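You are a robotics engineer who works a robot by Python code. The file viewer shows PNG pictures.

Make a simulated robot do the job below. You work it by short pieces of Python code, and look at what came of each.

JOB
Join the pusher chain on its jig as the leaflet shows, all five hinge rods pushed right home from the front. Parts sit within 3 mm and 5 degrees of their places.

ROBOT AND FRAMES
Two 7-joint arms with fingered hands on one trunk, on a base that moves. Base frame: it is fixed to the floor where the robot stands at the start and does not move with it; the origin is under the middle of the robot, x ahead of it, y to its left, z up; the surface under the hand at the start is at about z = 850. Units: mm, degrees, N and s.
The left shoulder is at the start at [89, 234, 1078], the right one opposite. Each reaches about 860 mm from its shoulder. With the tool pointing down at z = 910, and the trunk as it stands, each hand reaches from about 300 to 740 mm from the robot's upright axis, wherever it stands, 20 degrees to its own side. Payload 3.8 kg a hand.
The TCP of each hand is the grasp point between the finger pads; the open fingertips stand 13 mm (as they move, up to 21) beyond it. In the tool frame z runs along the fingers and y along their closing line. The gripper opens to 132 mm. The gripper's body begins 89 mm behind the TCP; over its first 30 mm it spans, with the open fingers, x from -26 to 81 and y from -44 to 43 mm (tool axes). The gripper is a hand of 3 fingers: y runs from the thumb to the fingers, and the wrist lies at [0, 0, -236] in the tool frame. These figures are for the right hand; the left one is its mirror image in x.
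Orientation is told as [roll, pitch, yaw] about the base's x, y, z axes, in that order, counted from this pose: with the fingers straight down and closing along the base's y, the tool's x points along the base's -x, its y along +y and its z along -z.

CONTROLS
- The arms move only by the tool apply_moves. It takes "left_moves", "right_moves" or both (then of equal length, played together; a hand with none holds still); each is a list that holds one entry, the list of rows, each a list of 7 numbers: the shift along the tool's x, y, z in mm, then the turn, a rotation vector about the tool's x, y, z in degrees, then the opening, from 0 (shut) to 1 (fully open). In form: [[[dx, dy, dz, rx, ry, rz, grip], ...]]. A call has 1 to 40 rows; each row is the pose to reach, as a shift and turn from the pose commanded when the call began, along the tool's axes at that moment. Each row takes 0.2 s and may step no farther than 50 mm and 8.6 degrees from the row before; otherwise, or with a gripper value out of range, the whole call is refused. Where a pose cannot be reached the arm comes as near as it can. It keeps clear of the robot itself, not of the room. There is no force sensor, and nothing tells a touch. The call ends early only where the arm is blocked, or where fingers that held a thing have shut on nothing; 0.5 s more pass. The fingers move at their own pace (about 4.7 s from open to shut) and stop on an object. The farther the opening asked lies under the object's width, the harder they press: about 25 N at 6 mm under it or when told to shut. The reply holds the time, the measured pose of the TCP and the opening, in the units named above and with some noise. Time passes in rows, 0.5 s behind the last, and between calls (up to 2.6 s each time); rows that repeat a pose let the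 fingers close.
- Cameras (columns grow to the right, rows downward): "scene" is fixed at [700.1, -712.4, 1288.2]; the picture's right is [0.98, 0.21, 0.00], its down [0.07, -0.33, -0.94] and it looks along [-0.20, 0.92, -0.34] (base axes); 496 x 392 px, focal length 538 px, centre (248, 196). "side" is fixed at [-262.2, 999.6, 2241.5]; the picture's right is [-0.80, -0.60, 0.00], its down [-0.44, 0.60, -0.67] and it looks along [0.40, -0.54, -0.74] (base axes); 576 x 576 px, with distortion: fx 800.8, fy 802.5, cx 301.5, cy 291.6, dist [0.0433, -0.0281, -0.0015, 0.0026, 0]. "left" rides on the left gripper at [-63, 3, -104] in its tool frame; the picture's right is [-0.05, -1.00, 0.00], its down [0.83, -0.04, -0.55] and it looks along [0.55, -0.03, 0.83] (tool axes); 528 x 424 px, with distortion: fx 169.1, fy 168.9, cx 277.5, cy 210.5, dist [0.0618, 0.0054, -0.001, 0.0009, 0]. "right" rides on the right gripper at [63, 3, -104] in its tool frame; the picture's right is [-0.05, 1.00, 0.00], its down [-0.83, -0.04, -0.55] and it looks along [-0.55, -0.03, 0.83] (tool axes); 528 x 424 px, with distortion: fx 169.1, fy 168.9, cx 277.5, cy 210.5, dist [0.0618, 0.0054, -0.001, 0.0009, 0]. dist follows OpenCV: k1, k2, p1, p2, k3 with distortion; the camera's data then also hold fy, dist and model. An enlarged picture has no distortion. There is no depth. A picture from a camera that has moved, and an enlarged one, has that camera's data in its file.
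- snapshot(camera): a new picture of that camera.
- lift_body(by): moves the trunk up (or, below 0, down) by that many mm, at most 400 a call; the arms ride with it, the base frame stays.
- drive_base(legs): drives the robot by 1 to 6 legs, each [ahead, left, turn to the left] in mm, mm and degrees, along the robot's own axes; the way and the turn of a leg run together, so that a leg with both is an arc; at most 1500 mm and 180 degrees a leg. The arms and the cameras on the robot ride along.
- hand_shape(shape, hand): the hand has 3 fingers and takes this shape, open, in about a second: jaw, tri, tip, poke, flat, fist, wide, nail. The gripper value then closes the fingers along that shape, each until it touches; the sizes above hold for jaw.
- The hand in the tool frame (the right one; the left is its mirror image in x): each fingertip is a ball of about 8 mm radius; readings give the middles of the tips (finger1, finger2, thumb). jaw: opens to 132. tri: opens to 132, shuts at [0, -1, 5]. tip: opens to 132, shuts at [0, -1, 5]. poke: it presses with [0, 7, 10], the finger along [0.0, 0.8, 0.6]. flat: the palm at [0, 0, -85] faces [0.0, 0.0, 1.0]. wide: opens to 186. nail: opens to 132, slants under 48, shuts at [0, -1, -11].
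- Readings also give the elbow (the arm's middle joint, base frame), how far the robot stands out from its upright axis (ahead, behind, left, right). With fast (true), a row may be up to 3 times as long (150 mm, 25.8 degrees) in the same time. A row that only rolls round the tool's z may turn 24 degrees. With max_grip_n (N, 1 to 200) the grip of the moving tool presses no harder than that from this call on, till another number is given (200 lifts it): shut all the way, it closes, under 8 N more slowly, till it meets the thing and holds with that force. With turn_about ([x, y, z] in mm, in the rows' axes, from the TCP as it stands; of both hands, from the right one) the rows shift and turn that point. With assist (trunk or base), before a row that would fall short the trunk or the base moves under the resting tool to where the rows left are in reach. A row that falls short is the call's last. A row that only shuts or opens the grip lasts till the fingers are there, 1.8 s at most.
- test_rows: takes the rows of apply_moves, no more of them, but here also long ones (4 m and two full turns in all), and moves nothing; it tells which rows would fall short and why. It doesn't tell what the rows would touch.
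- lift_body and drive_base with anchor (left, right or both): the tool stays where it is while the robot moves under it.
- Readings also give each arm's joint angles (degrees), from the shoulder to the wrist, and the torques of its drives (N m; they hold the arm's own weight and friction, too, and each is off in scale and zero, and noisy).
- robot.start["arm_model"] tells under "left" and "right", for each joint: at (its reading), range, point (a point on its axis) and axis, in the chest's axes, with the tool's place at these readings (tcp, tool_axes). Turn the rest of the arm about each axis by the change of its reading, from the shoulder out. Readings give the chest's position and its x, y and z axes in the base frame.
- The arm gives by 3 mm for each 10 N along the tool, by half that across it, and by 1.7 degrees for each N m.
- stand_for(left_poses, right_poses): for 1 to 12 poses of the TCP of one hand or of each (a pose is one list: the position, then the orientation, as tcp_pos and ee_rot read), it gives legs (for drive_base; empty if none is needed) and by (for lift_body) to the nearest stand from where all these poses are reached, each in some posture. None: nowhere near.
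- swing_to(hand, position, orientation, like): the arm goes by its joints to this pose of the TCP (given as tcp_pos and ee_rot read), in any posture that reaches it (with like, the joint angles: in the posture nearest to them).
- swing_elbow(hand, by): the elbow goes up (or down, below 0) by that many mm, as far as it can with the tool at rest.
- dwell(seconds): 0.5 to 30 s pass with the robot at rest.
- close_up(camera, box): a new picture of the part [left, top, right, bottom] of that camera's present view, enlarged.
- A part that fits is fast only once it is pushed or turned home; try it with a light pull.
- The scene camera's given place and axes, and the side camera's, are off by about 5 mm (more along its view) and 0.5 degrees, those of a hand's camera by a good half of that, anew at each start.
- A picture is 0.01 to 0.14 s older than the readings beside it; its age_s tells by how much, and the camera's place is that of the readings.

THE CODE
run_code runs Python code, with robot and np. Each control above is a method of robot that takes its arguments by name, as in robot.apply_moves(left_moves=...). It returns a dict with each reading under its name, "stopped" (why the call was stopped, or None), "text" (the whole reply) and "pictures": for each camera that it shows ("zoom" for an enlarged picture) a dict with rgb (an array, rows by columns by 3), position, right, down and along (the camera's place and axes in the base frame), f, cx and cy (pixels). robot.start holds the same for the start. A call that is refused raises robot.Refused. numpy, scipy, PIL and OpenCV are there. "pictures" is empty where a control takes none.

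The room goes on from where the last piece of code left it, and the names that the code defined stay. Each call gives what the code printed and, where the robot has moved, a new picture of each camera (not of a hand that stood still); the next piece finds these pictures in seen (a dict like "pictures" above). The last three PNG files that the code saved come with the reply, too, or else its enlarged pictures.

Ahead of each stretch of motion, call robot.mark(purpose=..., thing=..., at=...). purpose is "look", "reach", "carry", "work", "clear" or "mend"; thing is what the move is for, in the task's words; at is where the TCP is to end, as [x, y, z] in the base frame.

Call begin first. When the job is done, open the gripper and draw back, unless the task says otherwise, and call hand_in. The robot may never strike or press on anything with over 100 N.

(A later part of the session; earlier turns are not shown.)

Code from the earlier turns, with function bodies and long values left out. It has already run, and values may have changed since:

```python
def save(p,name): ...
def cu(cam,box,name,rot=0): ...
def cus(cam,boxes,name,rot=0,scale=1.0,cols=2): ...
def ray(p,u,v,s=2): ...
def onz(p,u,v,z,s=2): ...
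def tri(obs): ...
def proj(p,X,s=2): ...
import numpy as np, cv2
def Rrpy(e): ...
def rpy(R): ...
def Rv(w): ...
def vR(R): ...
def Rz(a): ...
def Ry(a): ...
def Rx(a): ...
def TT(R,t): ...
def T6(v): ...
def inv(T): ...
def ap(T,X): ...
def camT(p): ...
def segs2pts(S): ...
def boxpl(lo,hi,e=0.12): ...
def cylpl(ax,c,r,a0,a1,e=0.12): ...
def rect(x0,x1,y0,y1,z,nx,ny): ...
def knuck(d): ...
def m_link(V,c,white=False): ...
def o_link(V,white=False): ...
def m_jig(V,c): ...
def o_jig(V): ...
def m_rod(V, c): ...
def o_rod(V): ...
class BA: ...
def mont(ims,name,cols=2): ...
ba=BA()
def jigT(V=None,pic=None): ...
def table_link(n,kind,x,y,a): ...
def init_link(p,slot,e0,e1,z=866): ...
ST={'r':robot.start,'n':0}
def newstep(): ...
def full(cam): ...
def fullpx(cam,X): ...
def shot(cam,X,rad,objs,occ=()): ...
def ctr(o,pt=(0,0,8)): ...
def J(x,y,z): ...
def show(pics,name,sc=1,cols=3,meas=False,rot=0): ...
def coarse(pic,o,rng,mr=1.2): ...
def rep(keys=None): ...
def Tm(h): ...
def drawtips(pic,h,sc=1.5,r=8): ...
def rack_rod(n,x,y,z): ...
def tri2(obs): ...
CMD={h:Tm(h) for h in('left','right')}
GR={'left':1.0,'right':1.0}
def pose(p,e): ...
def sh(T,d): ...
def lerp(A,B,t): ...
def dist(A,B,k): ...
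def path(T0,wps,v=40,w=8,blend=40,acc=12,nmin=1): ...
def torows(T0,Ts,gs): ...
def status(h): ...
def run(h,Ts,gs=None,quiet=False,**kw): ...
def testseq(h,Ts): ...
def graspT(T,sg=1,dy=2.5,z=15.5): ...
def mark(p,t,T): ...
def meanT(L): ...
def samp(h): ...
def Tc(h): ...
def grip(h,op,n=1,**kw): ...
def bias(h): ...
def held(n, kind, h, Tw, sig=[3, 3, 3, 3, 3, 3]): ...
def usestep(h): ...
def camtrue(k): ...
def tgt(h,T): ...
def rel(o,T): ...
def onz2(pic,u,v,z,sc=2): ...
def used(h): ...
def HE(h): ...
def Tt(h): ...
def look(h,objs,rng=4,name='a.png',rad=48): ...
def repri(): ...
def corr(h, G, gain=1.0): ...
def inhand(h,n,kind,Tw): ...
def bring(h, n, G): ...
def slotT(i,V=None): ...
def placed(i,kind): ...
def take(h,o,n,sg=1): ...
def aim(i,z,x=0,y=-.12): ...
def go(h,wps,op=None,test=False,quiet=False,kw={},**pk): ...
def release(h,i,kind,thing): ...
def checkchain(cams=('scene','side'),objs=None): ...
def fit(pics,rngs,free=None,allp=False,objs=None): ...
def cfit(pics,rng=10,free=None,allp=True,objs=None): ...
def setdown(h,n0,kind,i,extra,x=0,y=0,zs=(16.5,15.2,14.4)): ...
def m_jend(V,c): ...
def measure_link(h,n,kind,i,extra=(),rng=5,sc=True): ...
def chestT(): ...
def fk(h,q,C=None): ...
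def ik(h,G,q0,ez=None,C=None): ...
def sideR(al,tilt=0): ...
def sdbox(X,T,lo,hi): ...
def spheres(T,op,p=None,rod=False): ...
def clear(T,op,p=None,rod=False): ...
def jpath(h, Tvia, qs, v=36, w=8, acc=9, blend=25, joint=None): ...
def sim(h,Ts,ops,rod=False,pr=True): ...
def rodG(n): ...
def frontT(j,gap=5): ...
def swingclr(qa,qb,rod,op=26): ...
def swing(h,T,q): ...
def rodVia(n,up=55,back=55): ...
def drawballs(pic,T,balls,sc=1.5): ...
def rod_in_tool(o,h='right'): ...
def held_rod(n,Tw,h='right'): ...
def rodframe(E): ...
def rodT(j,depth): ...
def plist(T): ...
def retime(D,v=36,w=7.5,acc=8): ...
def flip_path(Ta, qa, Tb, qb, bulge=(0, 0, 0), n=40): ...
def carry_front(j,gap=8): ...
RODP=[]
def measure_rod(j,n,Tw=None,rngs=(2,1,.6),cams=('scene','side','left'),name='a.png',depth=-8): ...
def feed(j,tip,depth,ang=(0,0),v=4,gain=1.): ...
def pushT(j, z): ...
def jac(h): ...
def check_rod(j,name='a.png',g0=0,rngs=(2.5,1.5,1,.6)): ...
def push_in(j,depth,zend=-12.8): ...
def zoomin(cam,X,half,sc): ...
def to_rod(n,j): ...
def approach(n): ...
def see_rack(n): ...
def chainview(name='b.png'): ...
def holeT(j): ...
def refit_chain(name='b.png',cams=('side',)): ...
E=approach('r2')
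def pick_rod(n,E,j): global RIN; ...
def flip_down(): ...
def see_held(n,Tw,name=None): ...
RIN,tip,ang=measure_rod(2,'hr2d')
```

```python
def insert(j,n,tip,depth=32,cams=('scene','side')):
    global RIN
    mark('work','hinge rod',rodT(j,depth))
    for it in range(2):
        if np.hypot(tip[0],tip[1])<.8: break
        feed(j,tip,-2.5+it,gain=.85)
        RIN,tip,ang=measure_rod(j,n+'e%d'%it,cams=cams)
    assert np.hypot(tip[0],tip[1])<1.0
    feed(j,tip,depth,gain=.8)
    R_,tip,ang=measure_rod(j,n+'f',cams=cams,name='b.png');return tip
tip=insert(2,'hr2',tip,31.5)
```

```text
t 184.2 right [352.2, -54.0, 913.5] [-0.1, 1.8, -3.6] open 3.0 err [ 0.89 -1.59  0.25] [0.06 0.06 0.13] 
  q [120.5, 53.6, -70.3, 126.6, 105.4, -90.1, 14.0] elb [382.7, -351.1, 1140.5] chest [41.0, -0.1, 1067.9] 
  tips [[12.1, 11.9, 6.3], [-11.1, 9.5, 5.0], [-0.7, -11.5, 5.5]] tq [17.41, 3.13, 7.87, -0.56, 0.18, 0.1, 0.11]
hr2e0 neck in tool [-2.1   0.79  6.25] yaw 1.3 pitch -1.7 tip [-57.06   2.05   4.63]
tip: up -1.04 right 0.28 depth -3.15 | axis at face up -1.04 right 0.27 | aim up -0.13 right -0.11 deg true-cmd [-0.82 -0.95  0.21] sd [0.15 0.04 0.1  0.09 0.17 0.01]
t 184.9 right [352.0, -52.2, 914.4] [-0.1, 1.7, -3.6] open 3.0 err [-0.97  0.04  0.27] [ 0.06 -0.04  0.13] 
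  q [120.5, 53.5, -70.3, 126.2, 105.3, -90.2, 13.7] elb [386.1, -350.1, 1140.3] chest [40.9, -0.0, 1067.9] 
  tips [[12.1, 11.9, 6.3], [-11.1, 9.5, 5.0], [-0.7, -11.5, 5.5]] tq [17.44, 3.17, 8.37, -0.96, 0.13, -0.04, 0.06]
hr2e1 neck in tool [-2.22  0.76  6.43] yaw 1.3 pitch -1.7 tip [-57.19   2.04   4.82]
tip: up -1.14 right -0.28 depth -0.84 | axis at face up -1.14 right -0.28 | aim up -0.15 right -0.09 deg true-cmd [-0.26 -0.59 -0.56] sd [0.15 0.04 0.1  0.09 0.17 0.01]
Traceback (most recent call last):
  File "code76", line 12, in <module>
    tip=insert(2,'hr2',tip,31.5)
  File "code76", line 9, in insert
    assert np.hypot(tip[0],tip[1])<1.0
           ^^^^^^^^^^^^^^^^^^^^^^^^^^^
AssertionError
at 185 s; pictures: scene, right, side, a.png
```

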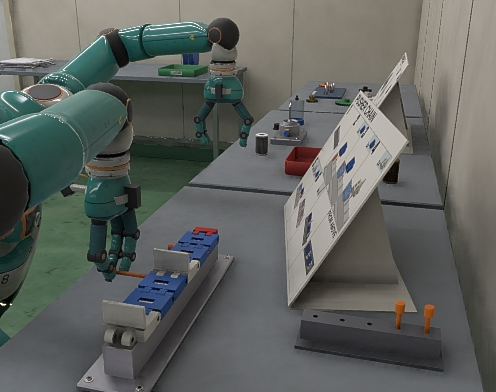

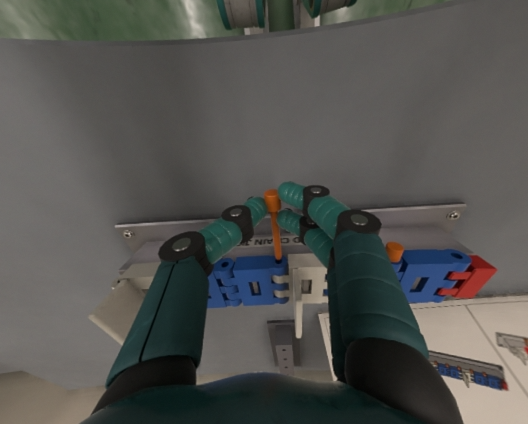

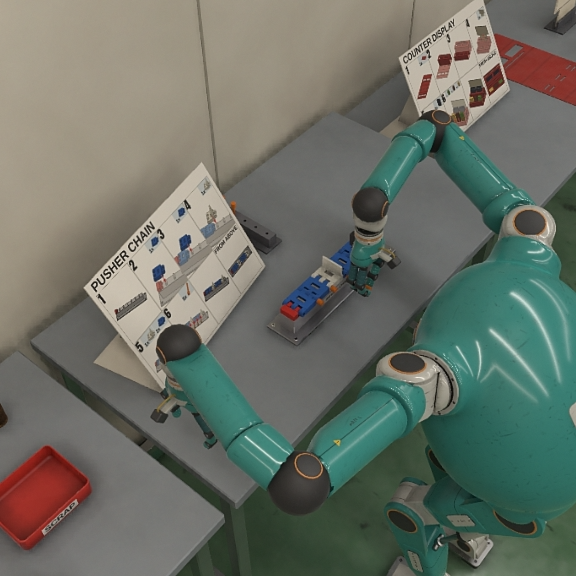

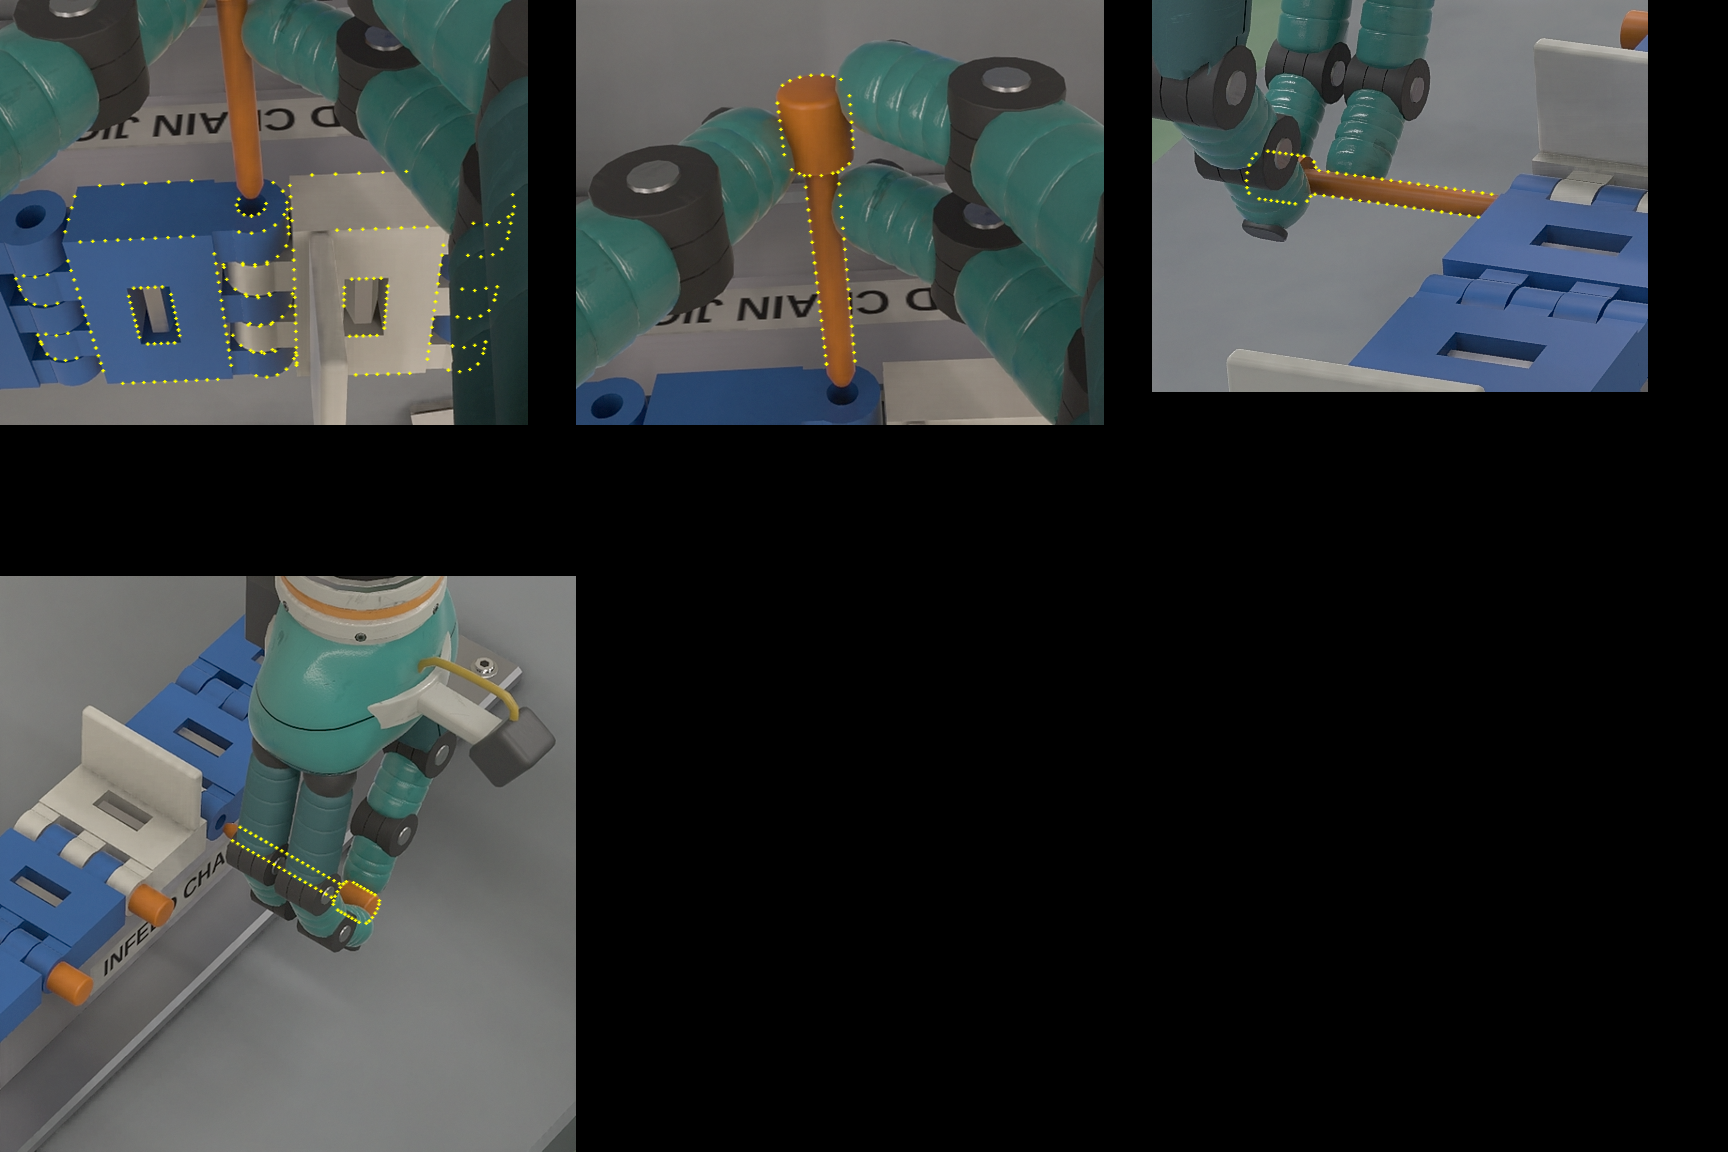

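```python
feed(2,tip,15,gain=.75)
RIN,tip,ang=measure_rod(2,'hr2g',cams=('scene','side'),name='b.png')
assert tip[2]>13 and abs(RIN[0,3]+2.2)<1 and abs(ang).max()<2.5
feed(2,tip,31.5,gain=.5)
R_,tip,ang=measure_rod(2,'hr2h',cams=('scene','side'),name='b.png')
assert tip[2]>28.5
push_in(2,tip[2],-10.5)
gap=check_rod(2,g0=-.3,rngs=(1.2,.8,.6))
```

```text
t 186.5 right [375.6, -52.1, 913.1] [-0.1, 1.7, -3.6] open 3.1 err [-0.67  0.66  0.16] [ 0.06 -0.04  0.13] 
  q [119.7, 53.5, -70.6, 122.0, 104.3, -91.0, 9.4] elb [385.3, -352.1, 1135.7] chest [40.9, -0.0, 1067.9] 
  tips [[12.1, 11.9, 6.3], [-11.1, 9.5, 5.0], [-0.7, -11.5, 5.5]] tq [17.99, 4.55, 8.37, -0.64, 0.1, 0.01, 0.01]
n [[79, 134]] med 0.9678782691883928
n [[79, 130], [44], [21], [14]] med 0.7507527033677271
hr2g neck in tool [-2.07  0.66  6.03] yaw 0.5 pitch -3.5 tip [-56.97   1.14   2.69]
tip: up 0.02 right -0.42 depth 21.77 | axis at face up -0.62 right -0.72 | aim up 1.67 right 0.79 deg true-cmd [-0.74  0.09 -0.41] sd [0.15 0.05 0.1  0.15 0.29 0.01]
t 187.6 right [386.6, -53.8, 915.1] [-0.1, 1.7, -3.6] open 3.1 err [ 0.62 -0.44  2.17] [ 0.06 -0.04  0.13] 
  q [119.5, 53.5, -70.6, 120.2, 104.1, -91.4, 7.5] elb [386.9, -352.0, 1136.3] chest [40.9, -0.0, 1067.9] 
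  tips [[12.1, 11.9, 6.3], [-11.1, 9.5, 5.0], [-0.7, -11.5, 5.5]] tq [18.14, 4.0, 8.72, -0.64, 0.06, 0.07, 0.03]
n [[71, 124]] med 1.0363699600702887
n [[72, 119], [36], [13], [13]] med 0.7856967258044418
hr2h neck in tool [-1.98  0.68  6.13] yaw 0.7 pitch -2.4 tip [-56.92   1.31   3.8 ]
tip: up -0.36 right -0.28 depth 31.76 | axis at face up -0.71 right -0.62 | aim up 0.63 right 0.62 deg true-cmd [-0.42 -0.05  0.33] sd [0.16 0.05 0.11 0.23 0.77 0.01]
t 192.2 right [380.3, -74.8, 912.8] [-0.1, 1.9, -3.5] open 24.7 err [-0.34 -0.46  0.8 ] [0.06 0.16 0.03] 
  q [118.5, 57.4, -70.2, 123.6, 104.5, -91.1, 6.8] elb [377.4, -372.9, 1135.9] chest [40.8, -0.0, 1068.3] 
  tips [[12.4, 21.8, 6.4], [-12.2, 21.2, 5.5], [-0.1, -22.0, 3.8]] tq [17.85, 4.99, 8.77, -1.1, -0.17, -0.07, 0.03]
n [[46, 136]] med 0.9644685920639886
gap under head -0.21 [ 0.23  0.23  0.21 -0.16  0.05  0.  ] [array([ 0.24, -0.17,  0.15,  0.  , -0.03, -0.69]), array([ 0.21, -0.02,  0.12, -0.02,  0.05, -1.01])]
finger at [ -0.15  -0.08 -12.52] cmd [ -0.18   0.22 -11.07]
at 192 s; pictures: scene, right, side, b.png, a.png
```

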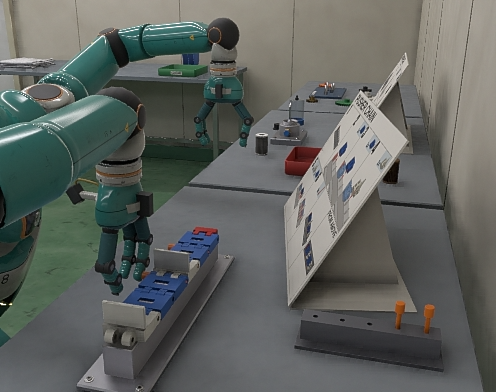

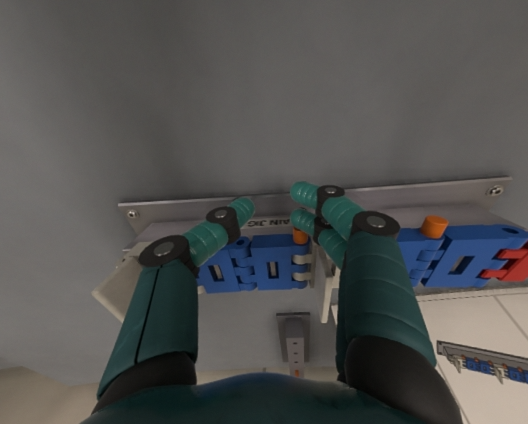

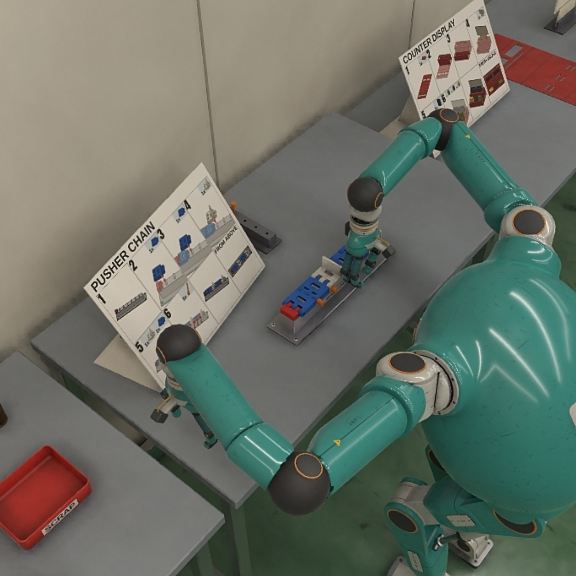

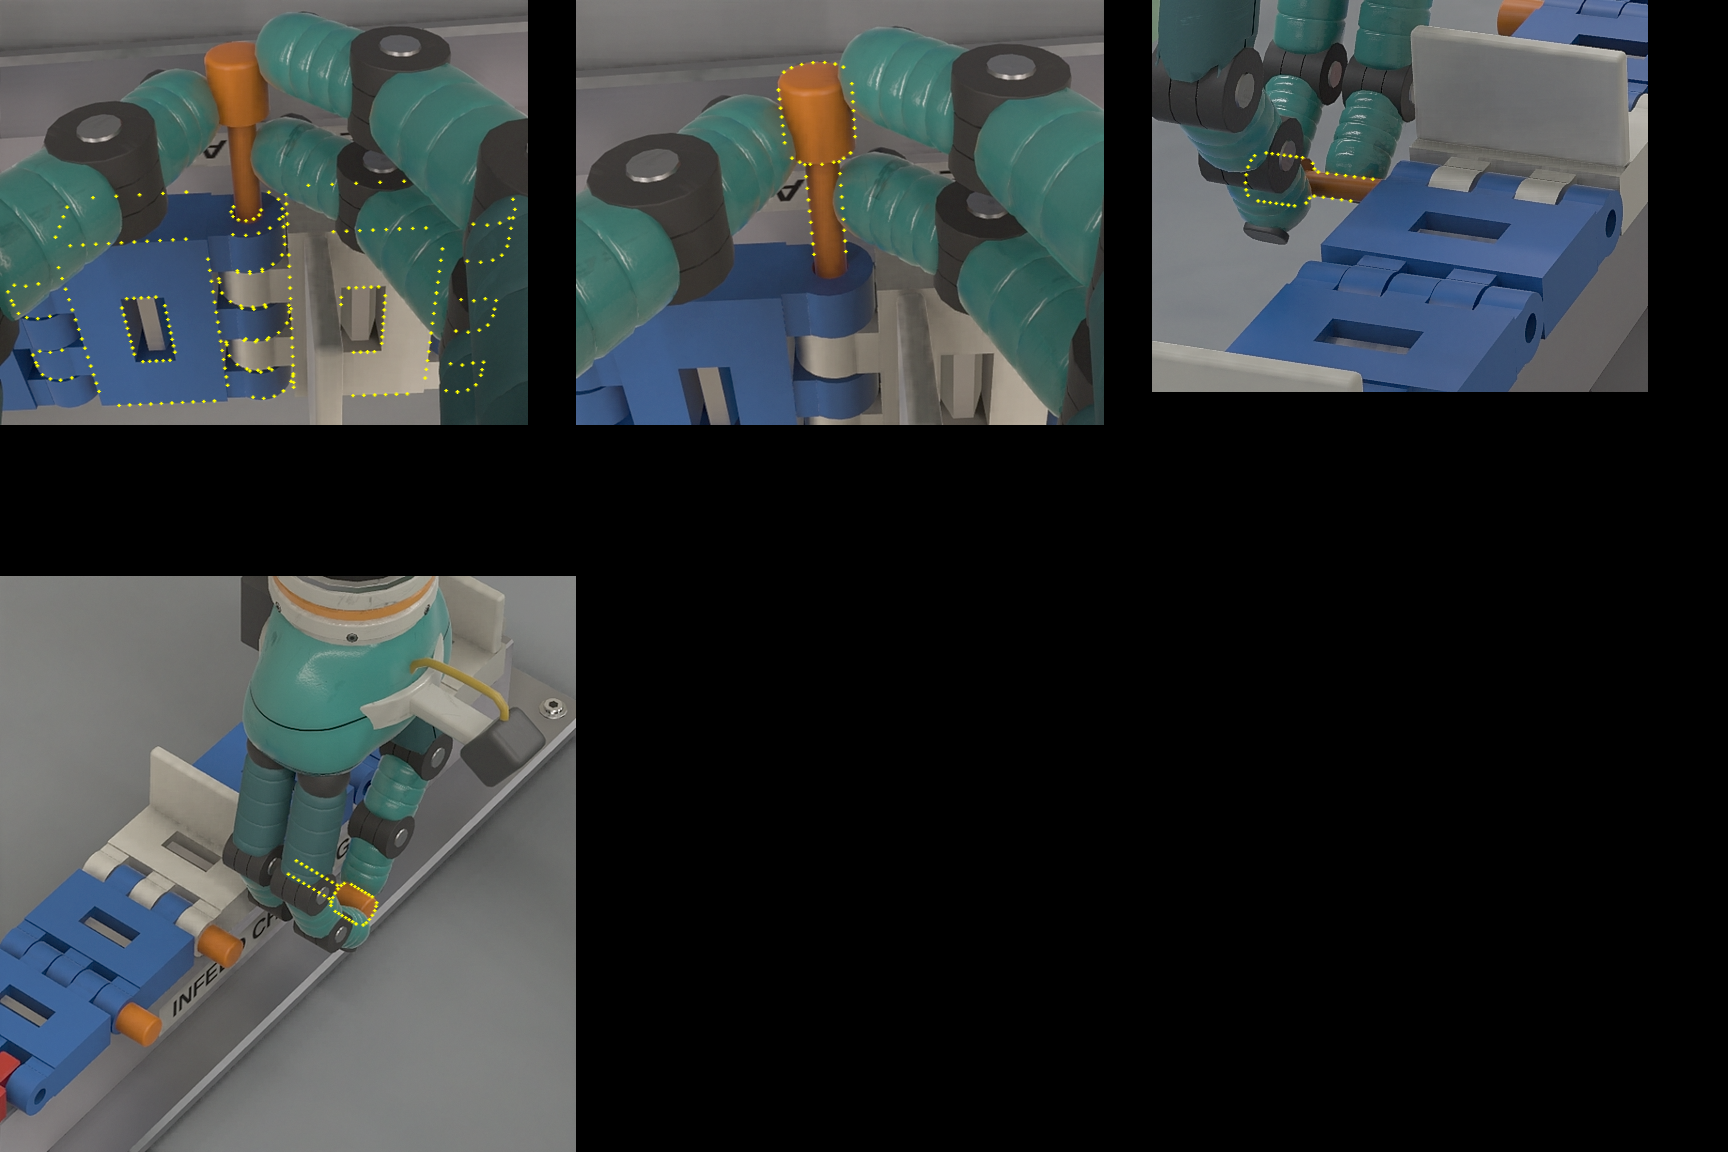

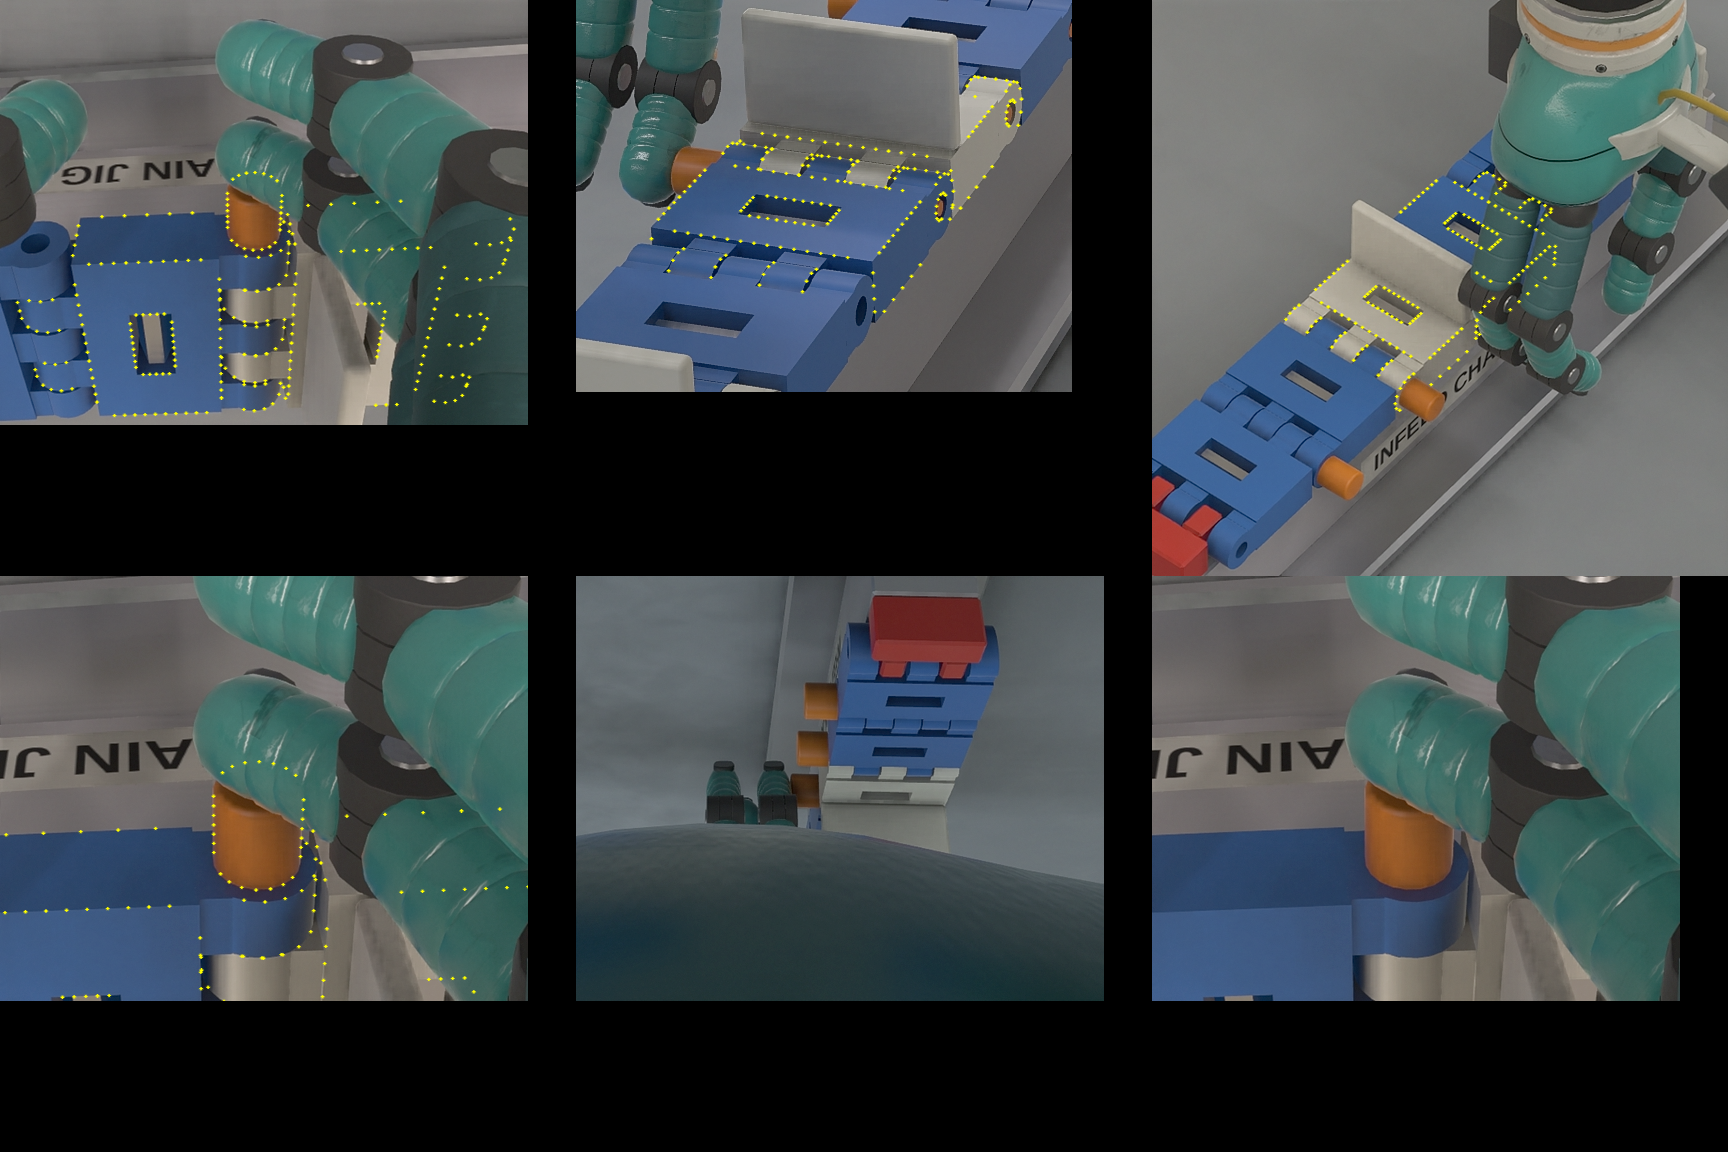

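```python
go('right',[sh(CMD['right'],holeT(2)[:3,2]*1.4)],v=1.5,acc=3)
RODP.append('R2')
def approach(n):
    G=rodG(n)@TT(np.eye(3),[0,-.2,-.5])
    go('right',[sh(G,-G[:3,2]*28+[0,0,2]),G],v=20,acc=6,blend=18)
    return see_rack(n)
to_rod('r3',2)
E=approach('r3')
refit_chain()
```

```text
t 192.6 right [380.7, -75.3, 912.0] [-0.1, 1.9, -3.4] open 24.6 err [-1.34 -0.9   0.  ] [ 0.07  0.16 -0.07] 
  q [118.4, 57.5, -70.2, 123.4, 104.5, -91.1, 6.5] elb [376.7, -370.9, 1134.3] chest [40.4, 0.1, 1068.3] 
  tips [[12.4, 21.8, 6.4], [-12.2, 21.2, 5.5], [-0.1, -22.0, 3.8]] tq [17.98, 5.0, 8.91, -1.19, -0.78, -0.16, 0.1]
14 [ 95.43  24.33 142.12  98.96]
t 195.8 right [558.0, -120.4, 1010.7] [24.9, 8.0, -48.0] open 24.6 err [ 0.2 -0.4 -1.3] [ 0.1 -0.   0. ] 
  q [116.4, 71.9, -63.0, 101.1, 104.6, -77.4, 18.3] elb [329.5, -440.8, 1145.1] chest [41.0, -0.0, 1067.3] 
  tips [[12.4, 21.8, 6.4], [-12.2, 21.2, 5.5], [-0.1, -22.0, 3.8]] tq [19.79, 4.19, 9.66, -0.59, 0.1, 0.4, 0.03]
[ 116.41   69.29 -109.13   88.28   84.97   27.4   105.92] 2.3961598298353958e-05 [ 67.  85.  73.  22. 966.]
t 198.8 right [722.7, -119.7, 967.6] [0.5, 87.1, -132.4] open 24.6 err [ 0.21  0.3  -0.4 ] [ 0.1   0.1  -0.03] 
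  q [112.6, 70.2, -103.3, 88.6, 81.9, 24.8, 106.4] elb [336.3, -441.0, 1109.8] chest [42.7, -0.8, 1067.1] 
  tips [[12.4, 21.8, 6.4], [-12.2, 21.2, 5.5], [-0.1, -22.0, 3.8]] tq [20.07, 5.65, 9.93, -0.8, 0.44, 0.95, -0.01]
t 200.8 right [759.0, -79.7, 912.5] [-44.4, 89.8, -177.5] open 24.6 err [-0.52  0.3  -0.5 ] [-0.1  -0.14  0.14] 
  q [105.9, 56.4, -102.1, 73.2, 82.4, 31.3, 105.6] elb [373.7, -388.0, 1056.4] chest [43.1, -0.8, 1068.4] 
  tips [[12.4, 21.8, 6.4], [-12.2, 21.2, 5.5], [-0.1, -22.0, 3.8]] tq [23.0, 6.06, 8.68, -0.37, 0.24, 1.14, 0.11]
n [[44]] med 0.4117730594642791
right96 [-0.65 -1.23  0.47  0.05 -0.04 -0.03] +- [0.19 0.04 0.31 0.08 0.08 0.07]
true-cmd [-0.6  -0.03 -0.69]
r3 neck in tool [-1.8   0.61  5.33] yaw -0.1 pitch -0.1 tip [-56.8    0.55   5.24]
P0 [ 0.37 -0.23  0.16 -0.08  0.02 -0.02]
P1 [ 0.36 -0.45  0.17 -0.09 -0.04 -0.01]
P2 [ 0.37 -0.17  0.16  0.04 -0.04  0.  ]
P3 [ 0.24 -0.12  0.15 -0.04  0.   -1.35]
P4 [ 0.26 -0.42  0.16 -0.02 -0.02  0.28]
P5 [-0.03  0.18  0.15  0.01 -0.01 -0.13]
R0 [-0.14 -0.21  0.55 -0.17  0.1  -0.  ]
R1 [-0.09 -0.11  0.51  0.03 -0.05 -0.  ]
R2 [ 0.03  0.03  0.55 -0.18  0.07 -0.  ]
at 201 s; pictures: scene, right, side, a.png, b.png
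```

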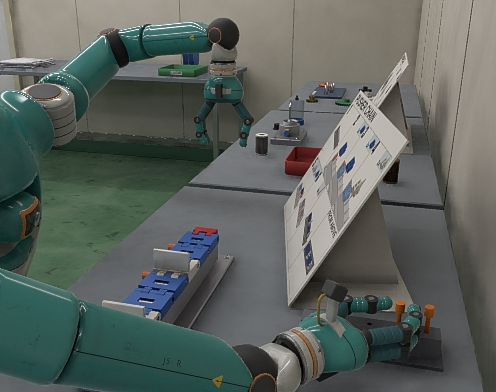

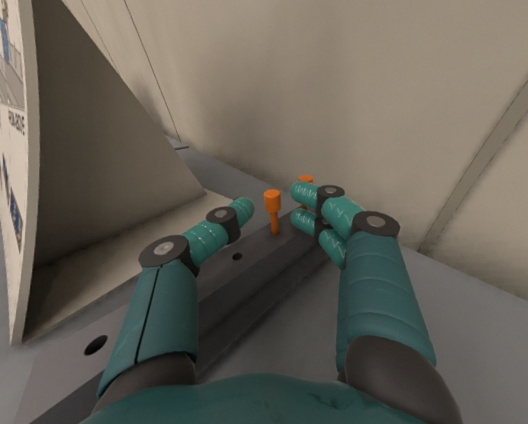

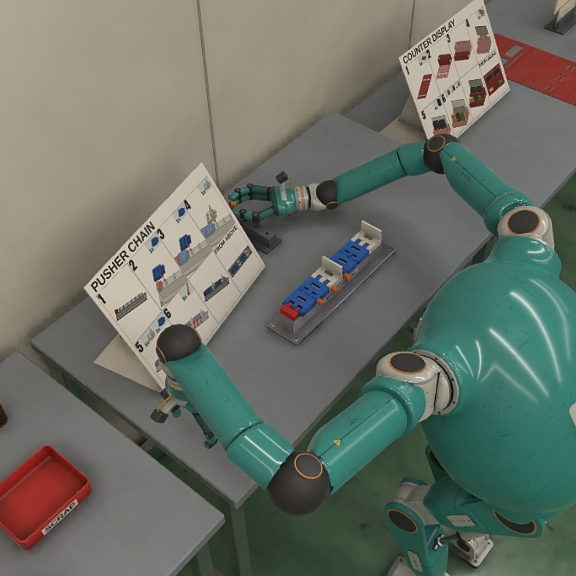

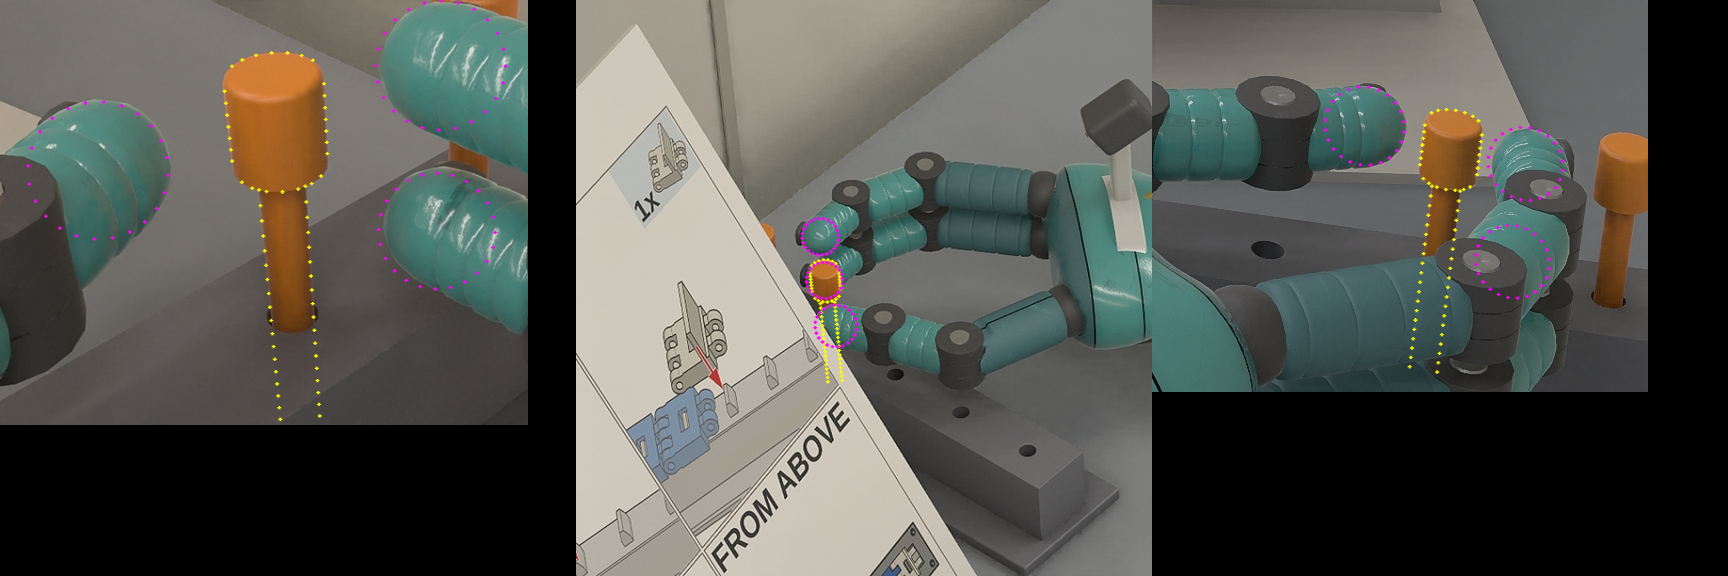

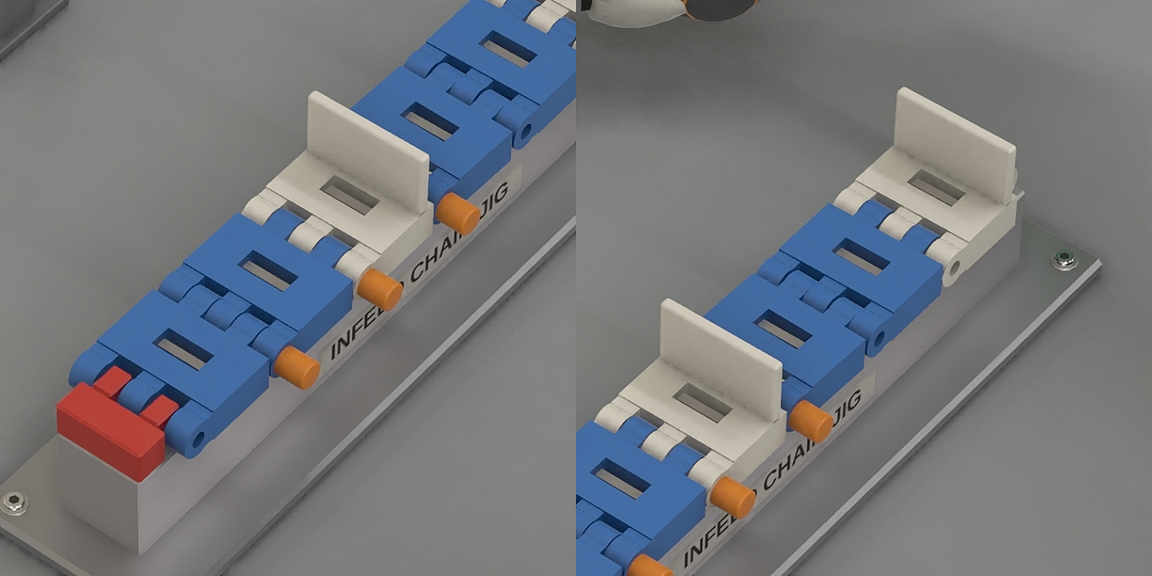

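```python
RIN0=rodframe(TT(np.c_[[0,0,-1.],[0,-1,0],[-1,0,0]],[-2.4,.5,5]))
def pick_rod(n,E,j):
    global RIN
    d=E[:3,3]-[-2.6,0.1,4.8]
    if np.linalg.norm(d)>1.0:
        T=CMD['right']@TT(np.eye(3),d*.6);run('right',[T,T],[GR['right'],0],max_grip_n=6)
    else: run('right',[CMD['right']],[0],max_grip_n=6)
    assert 2<ST['r']['right_opening']<9
    RIN=RIN0;mark('carry','hinge rod',rodT(j,-8))
    T0=CMD['right'].copy();Ts=[sh(T0,[0,0,z]) for z in(3,9,16,24,32)]
    Ts+=path(Ts[-1],[sh(T0,[0,0,62]),rodVia(n,100,80)],v=26,acc=10,blend=18)
    run('right',Ts);assert 2<ST['r']['right_opening']<9
    RIN=see_held('h%sb'%n,RIN0,'b.png')
    assert abs(RIN[2,3]-5)<2.2 and abs(RIN[2,2])<.1
pick_rod('r3',E,3)
flip_down()
carry_front(3)
RIN,tip,ang=measure_rod(3,'hr3d',cams=('scene','side'))
```

```text
t 202.4 right [759.3, -79.9, 912.7] [-47.4, 89.8, 179.4] open 3.4 err [-0.66  0.08 -0.78] [-0.2  -0.14  0.15] 
  q [105.9, 56.4, -102.1, 73.2, 82.3, 31.3, 105.7] elb [372.7, -387.6, 1057.2] chest [43.1, -0.9, 1068.4] 
  tips [[11.6, 12.0, 6.0], [-12.8, 10.4, 4.8], [0.3, -12.0, 5.4]] tq [23.34, 6.37, 8.81, -1.4, 0.32, 1.05, 0.14]
t 205.1 right [706.4, -136.5, 1015.1] [0.5, 87.1, -132.7] open 4.8 err [0.96 1.78 2.1 ] [-0.2   0.1  -0.02] 
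  q [117.0, 76.8, -103.0, 94.8, 80.1, 20.8, 109.7] elb [310.9, -461.6, 1134.4] chest [43.1, -0.9, 1068.3] 
  tips [[11.6, 12.0, 6.0], [-12.8, 10.4, 4.8], [0.3, -12.1, 5.0]] tq [19.64, 4.39, 9.85, -1.11, 0.21, 1.2, 0.08]
n [[60]] med 0.4125353663321074
n [[60]] med 0.6827710392403051
n [[60], [28]] med 0.8774550077382692
hr3b neck in tool [-1.91  0.59  5.25] yaw 1.2 pitch -2.1 tip [-56.86   1.7    3.21]
[108.3   76.39 -68.45  98.7   83.25 -39.62  86.26] [ 690. -150. 1012.] tilt 37.6 [  93.  120.  119.   48. 1008.]
t 207.2 right [690.0, -150.1, 1012.2] [29.2, 49.8, -107.3] open 3.4 err [ 0.  -0.1  0.2] [ 0.29 -0.01 -0.12] 
  q [106.4, 75.8, -65.3, 98.3, 83.2, -41.2, 85.1] elb [312.0, -464.0, 1113.5] chest [42.3, 0.1, 1066.9] 
  tips [[11.6, 12.0, 6.0], [-12.8, 10.4, 4.8], [0.0, -11.7, 4.7]] tq [18.91, 5.58, 10.58, -0.6, -0.12, 0.91, 0.06]
22 [107.2   49.15 137.62  79.23]
t 212.0 right [344.2, -103.1, 913.2] [0.1, 2.4, -3.5] open 3.4 err [ 0.12 -0.08 -0.2 ] [-0.14  0.27  0.03] 
  q [115.4, 63.0, -65.4, 132.6, 106.7, -92.1, 10.2] elb [359.0, -400.7, 1128.4] chest [43.5, -1.0, 1066.9] 
  tips [[11.6, 12.0, 6.0], [-12.8, 10.4, 4.8], [0.0, -11.7, 4.7]] tq [16.21, 3.21, 8.19, -1.19, 0.18, 0.14, -0.02]
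hr3d neck in tool [-2.11  0.13  5.9 ] yaw 0.9 pitch -2.0 tip [-57.07   1.02   3.94]
tip: up -0.55 right 1.81 depth -7.60 | axis at face up -0.60 right 1.83 | aim up -0.37 right 0.15 deg true-cmd [ 0.22 -1.22  0.48] sd [0.14 0.04 0.1  0.09 0.15 0.01]
at 212 s; pictures: scene, right, side, b.png, a.png
```

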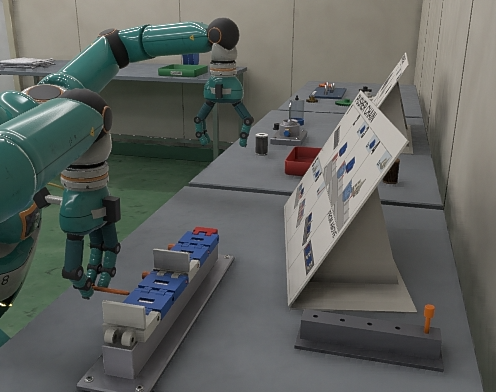

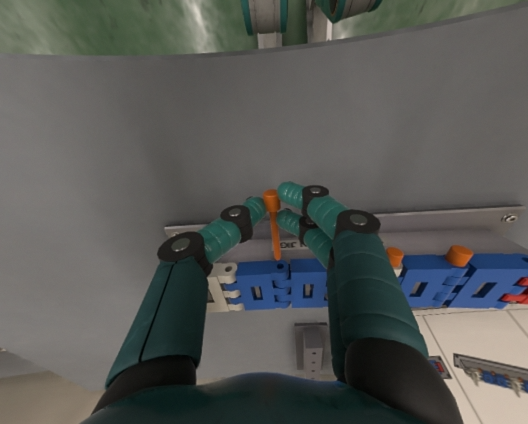

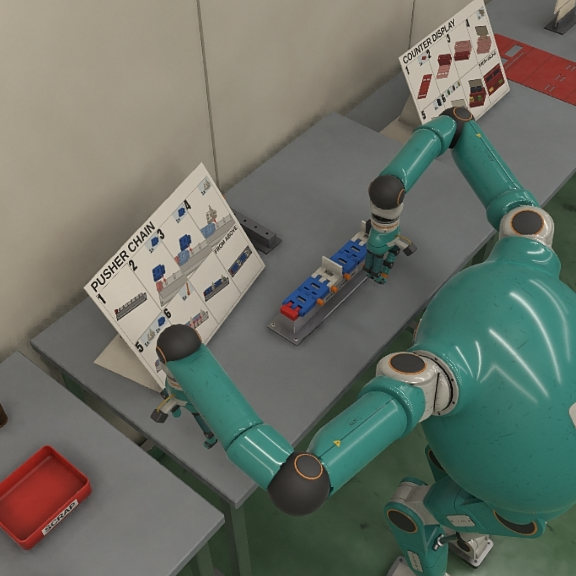

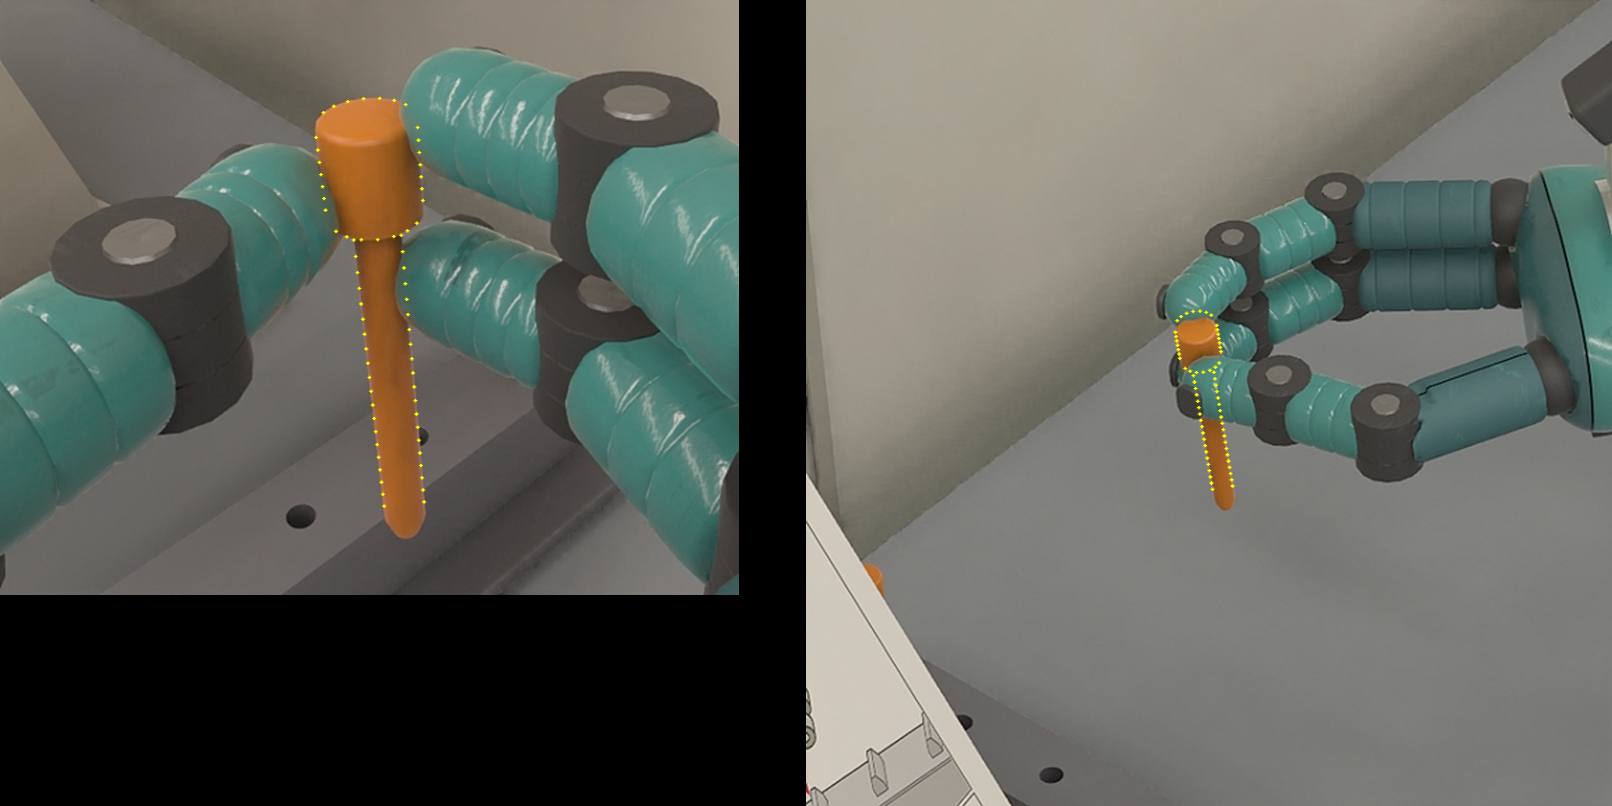

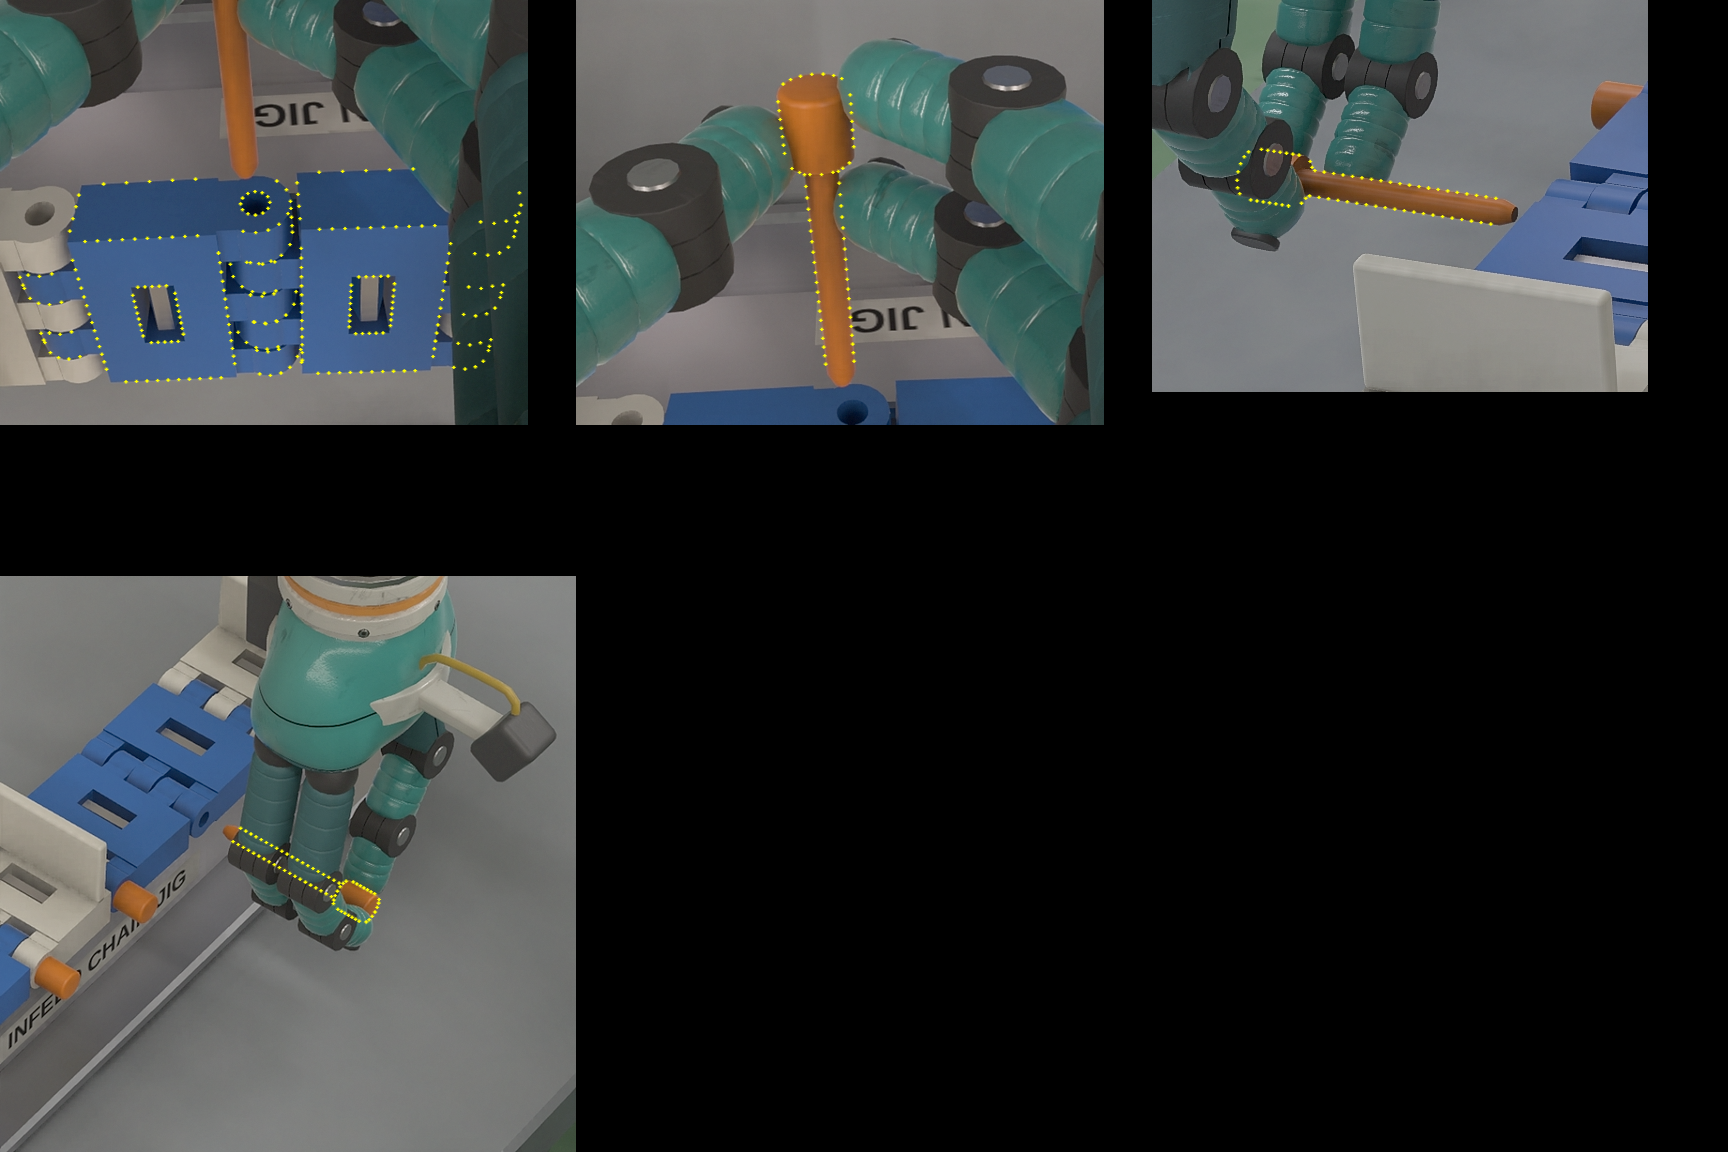

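```python
def predicted(tip,w=.6):
    b=Tt('right')[:3,3]-CMD['right'][:3,3]
    return tip+w*np.array([0-b[2],-(-.4-b[1]),0])
mark('work','hinge rod',rodT(3,32))
feed(3,predicted(tip),-2)
RIN,tip,ang=measure_rod(3,'hr3e',cams=('scene','side'),name='b.png')
assert np.hypot(tip[0],tip[1])<1.2
feed(3,predicted(tip),32)
R_,tip,ang=measure_rod(3,'hr3f',cams=('scene','side'),name='b.png')
```

```text
t 213.1 right [349.5, -103.5, 914.9] [0.1, 2.4, -3.5] open 3.4 err [-0.23 -1.58  0.67] [-0.14  0.27  0.03] 
  q [115.5, 62.8, -65.4, 131.5, 106.6, -92.4, 9.4] elb [361.4, -399.6, 1129.9] chest [43.4, -1.0, 1066.9] 
  tips [[11.6, 12.0, 6.0], [-12.8, 10.4, 4.8], [0.0, -11.7, 4.7]] tq [16.55, 3.87, 8.4, -0.7, 0.13, 0.15, 0.09]
hr3e neck in tool [-2.07  0.21  5.82] yaw 0.9 pitch -2.1 tip [-57.03   1.06   3.84]
tip: up 0.39 right -0.38 depth -2.55 | axis at face up 0.38 right -0.37 | aim up -0.35 right 0.19 deg true-cmd [-0.26 -0.38  0.48] sd [0.14 0.04 0.1  0.09 0.16 0.01]
t 215.4 right [383.7, -104.3, 914.4] [0.1, 2.5, -3.4] open 2.9 err [-0.54 -0.61  0.27] [-0.14  0.37 -0.07] 
  q [115.6, 62.7, -67.0, 125.2, 105.4, -92.9, 3.1] elb [360.3, -402.0, 1128.4] chest [43.4, -1.0, 1066.8] 
  tips [[11.6, 12.0, 6.0], [-11.7, 10.0, 5.5], [0.0, -11.7, 4.7]] tq [17.99, 3.51, 8.3, -0.74, 0.15, 0.02, 0.08]
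n [[77, 125]] med 1.163199568838062
n [[73, 124], [40], [12], [12]] med 0.9575997613416356
hr3f neck in tool [-1.88  0.39  5.7 ] yaw 1.9 pitch -2.5 tip [-56.8    2.25   3.32]
tip: up 0.62 right -0.50 depth 30.77 | axis at face up 0.58 right -0.04 | aim up 0.08 right -0.86 deg true-cmd [-1.34 -1.05  0.26] sd [0.17 0.05 0.13 0.21 0.75 0.01]
at 215 s; pictures: scene, right, side, b.png
```

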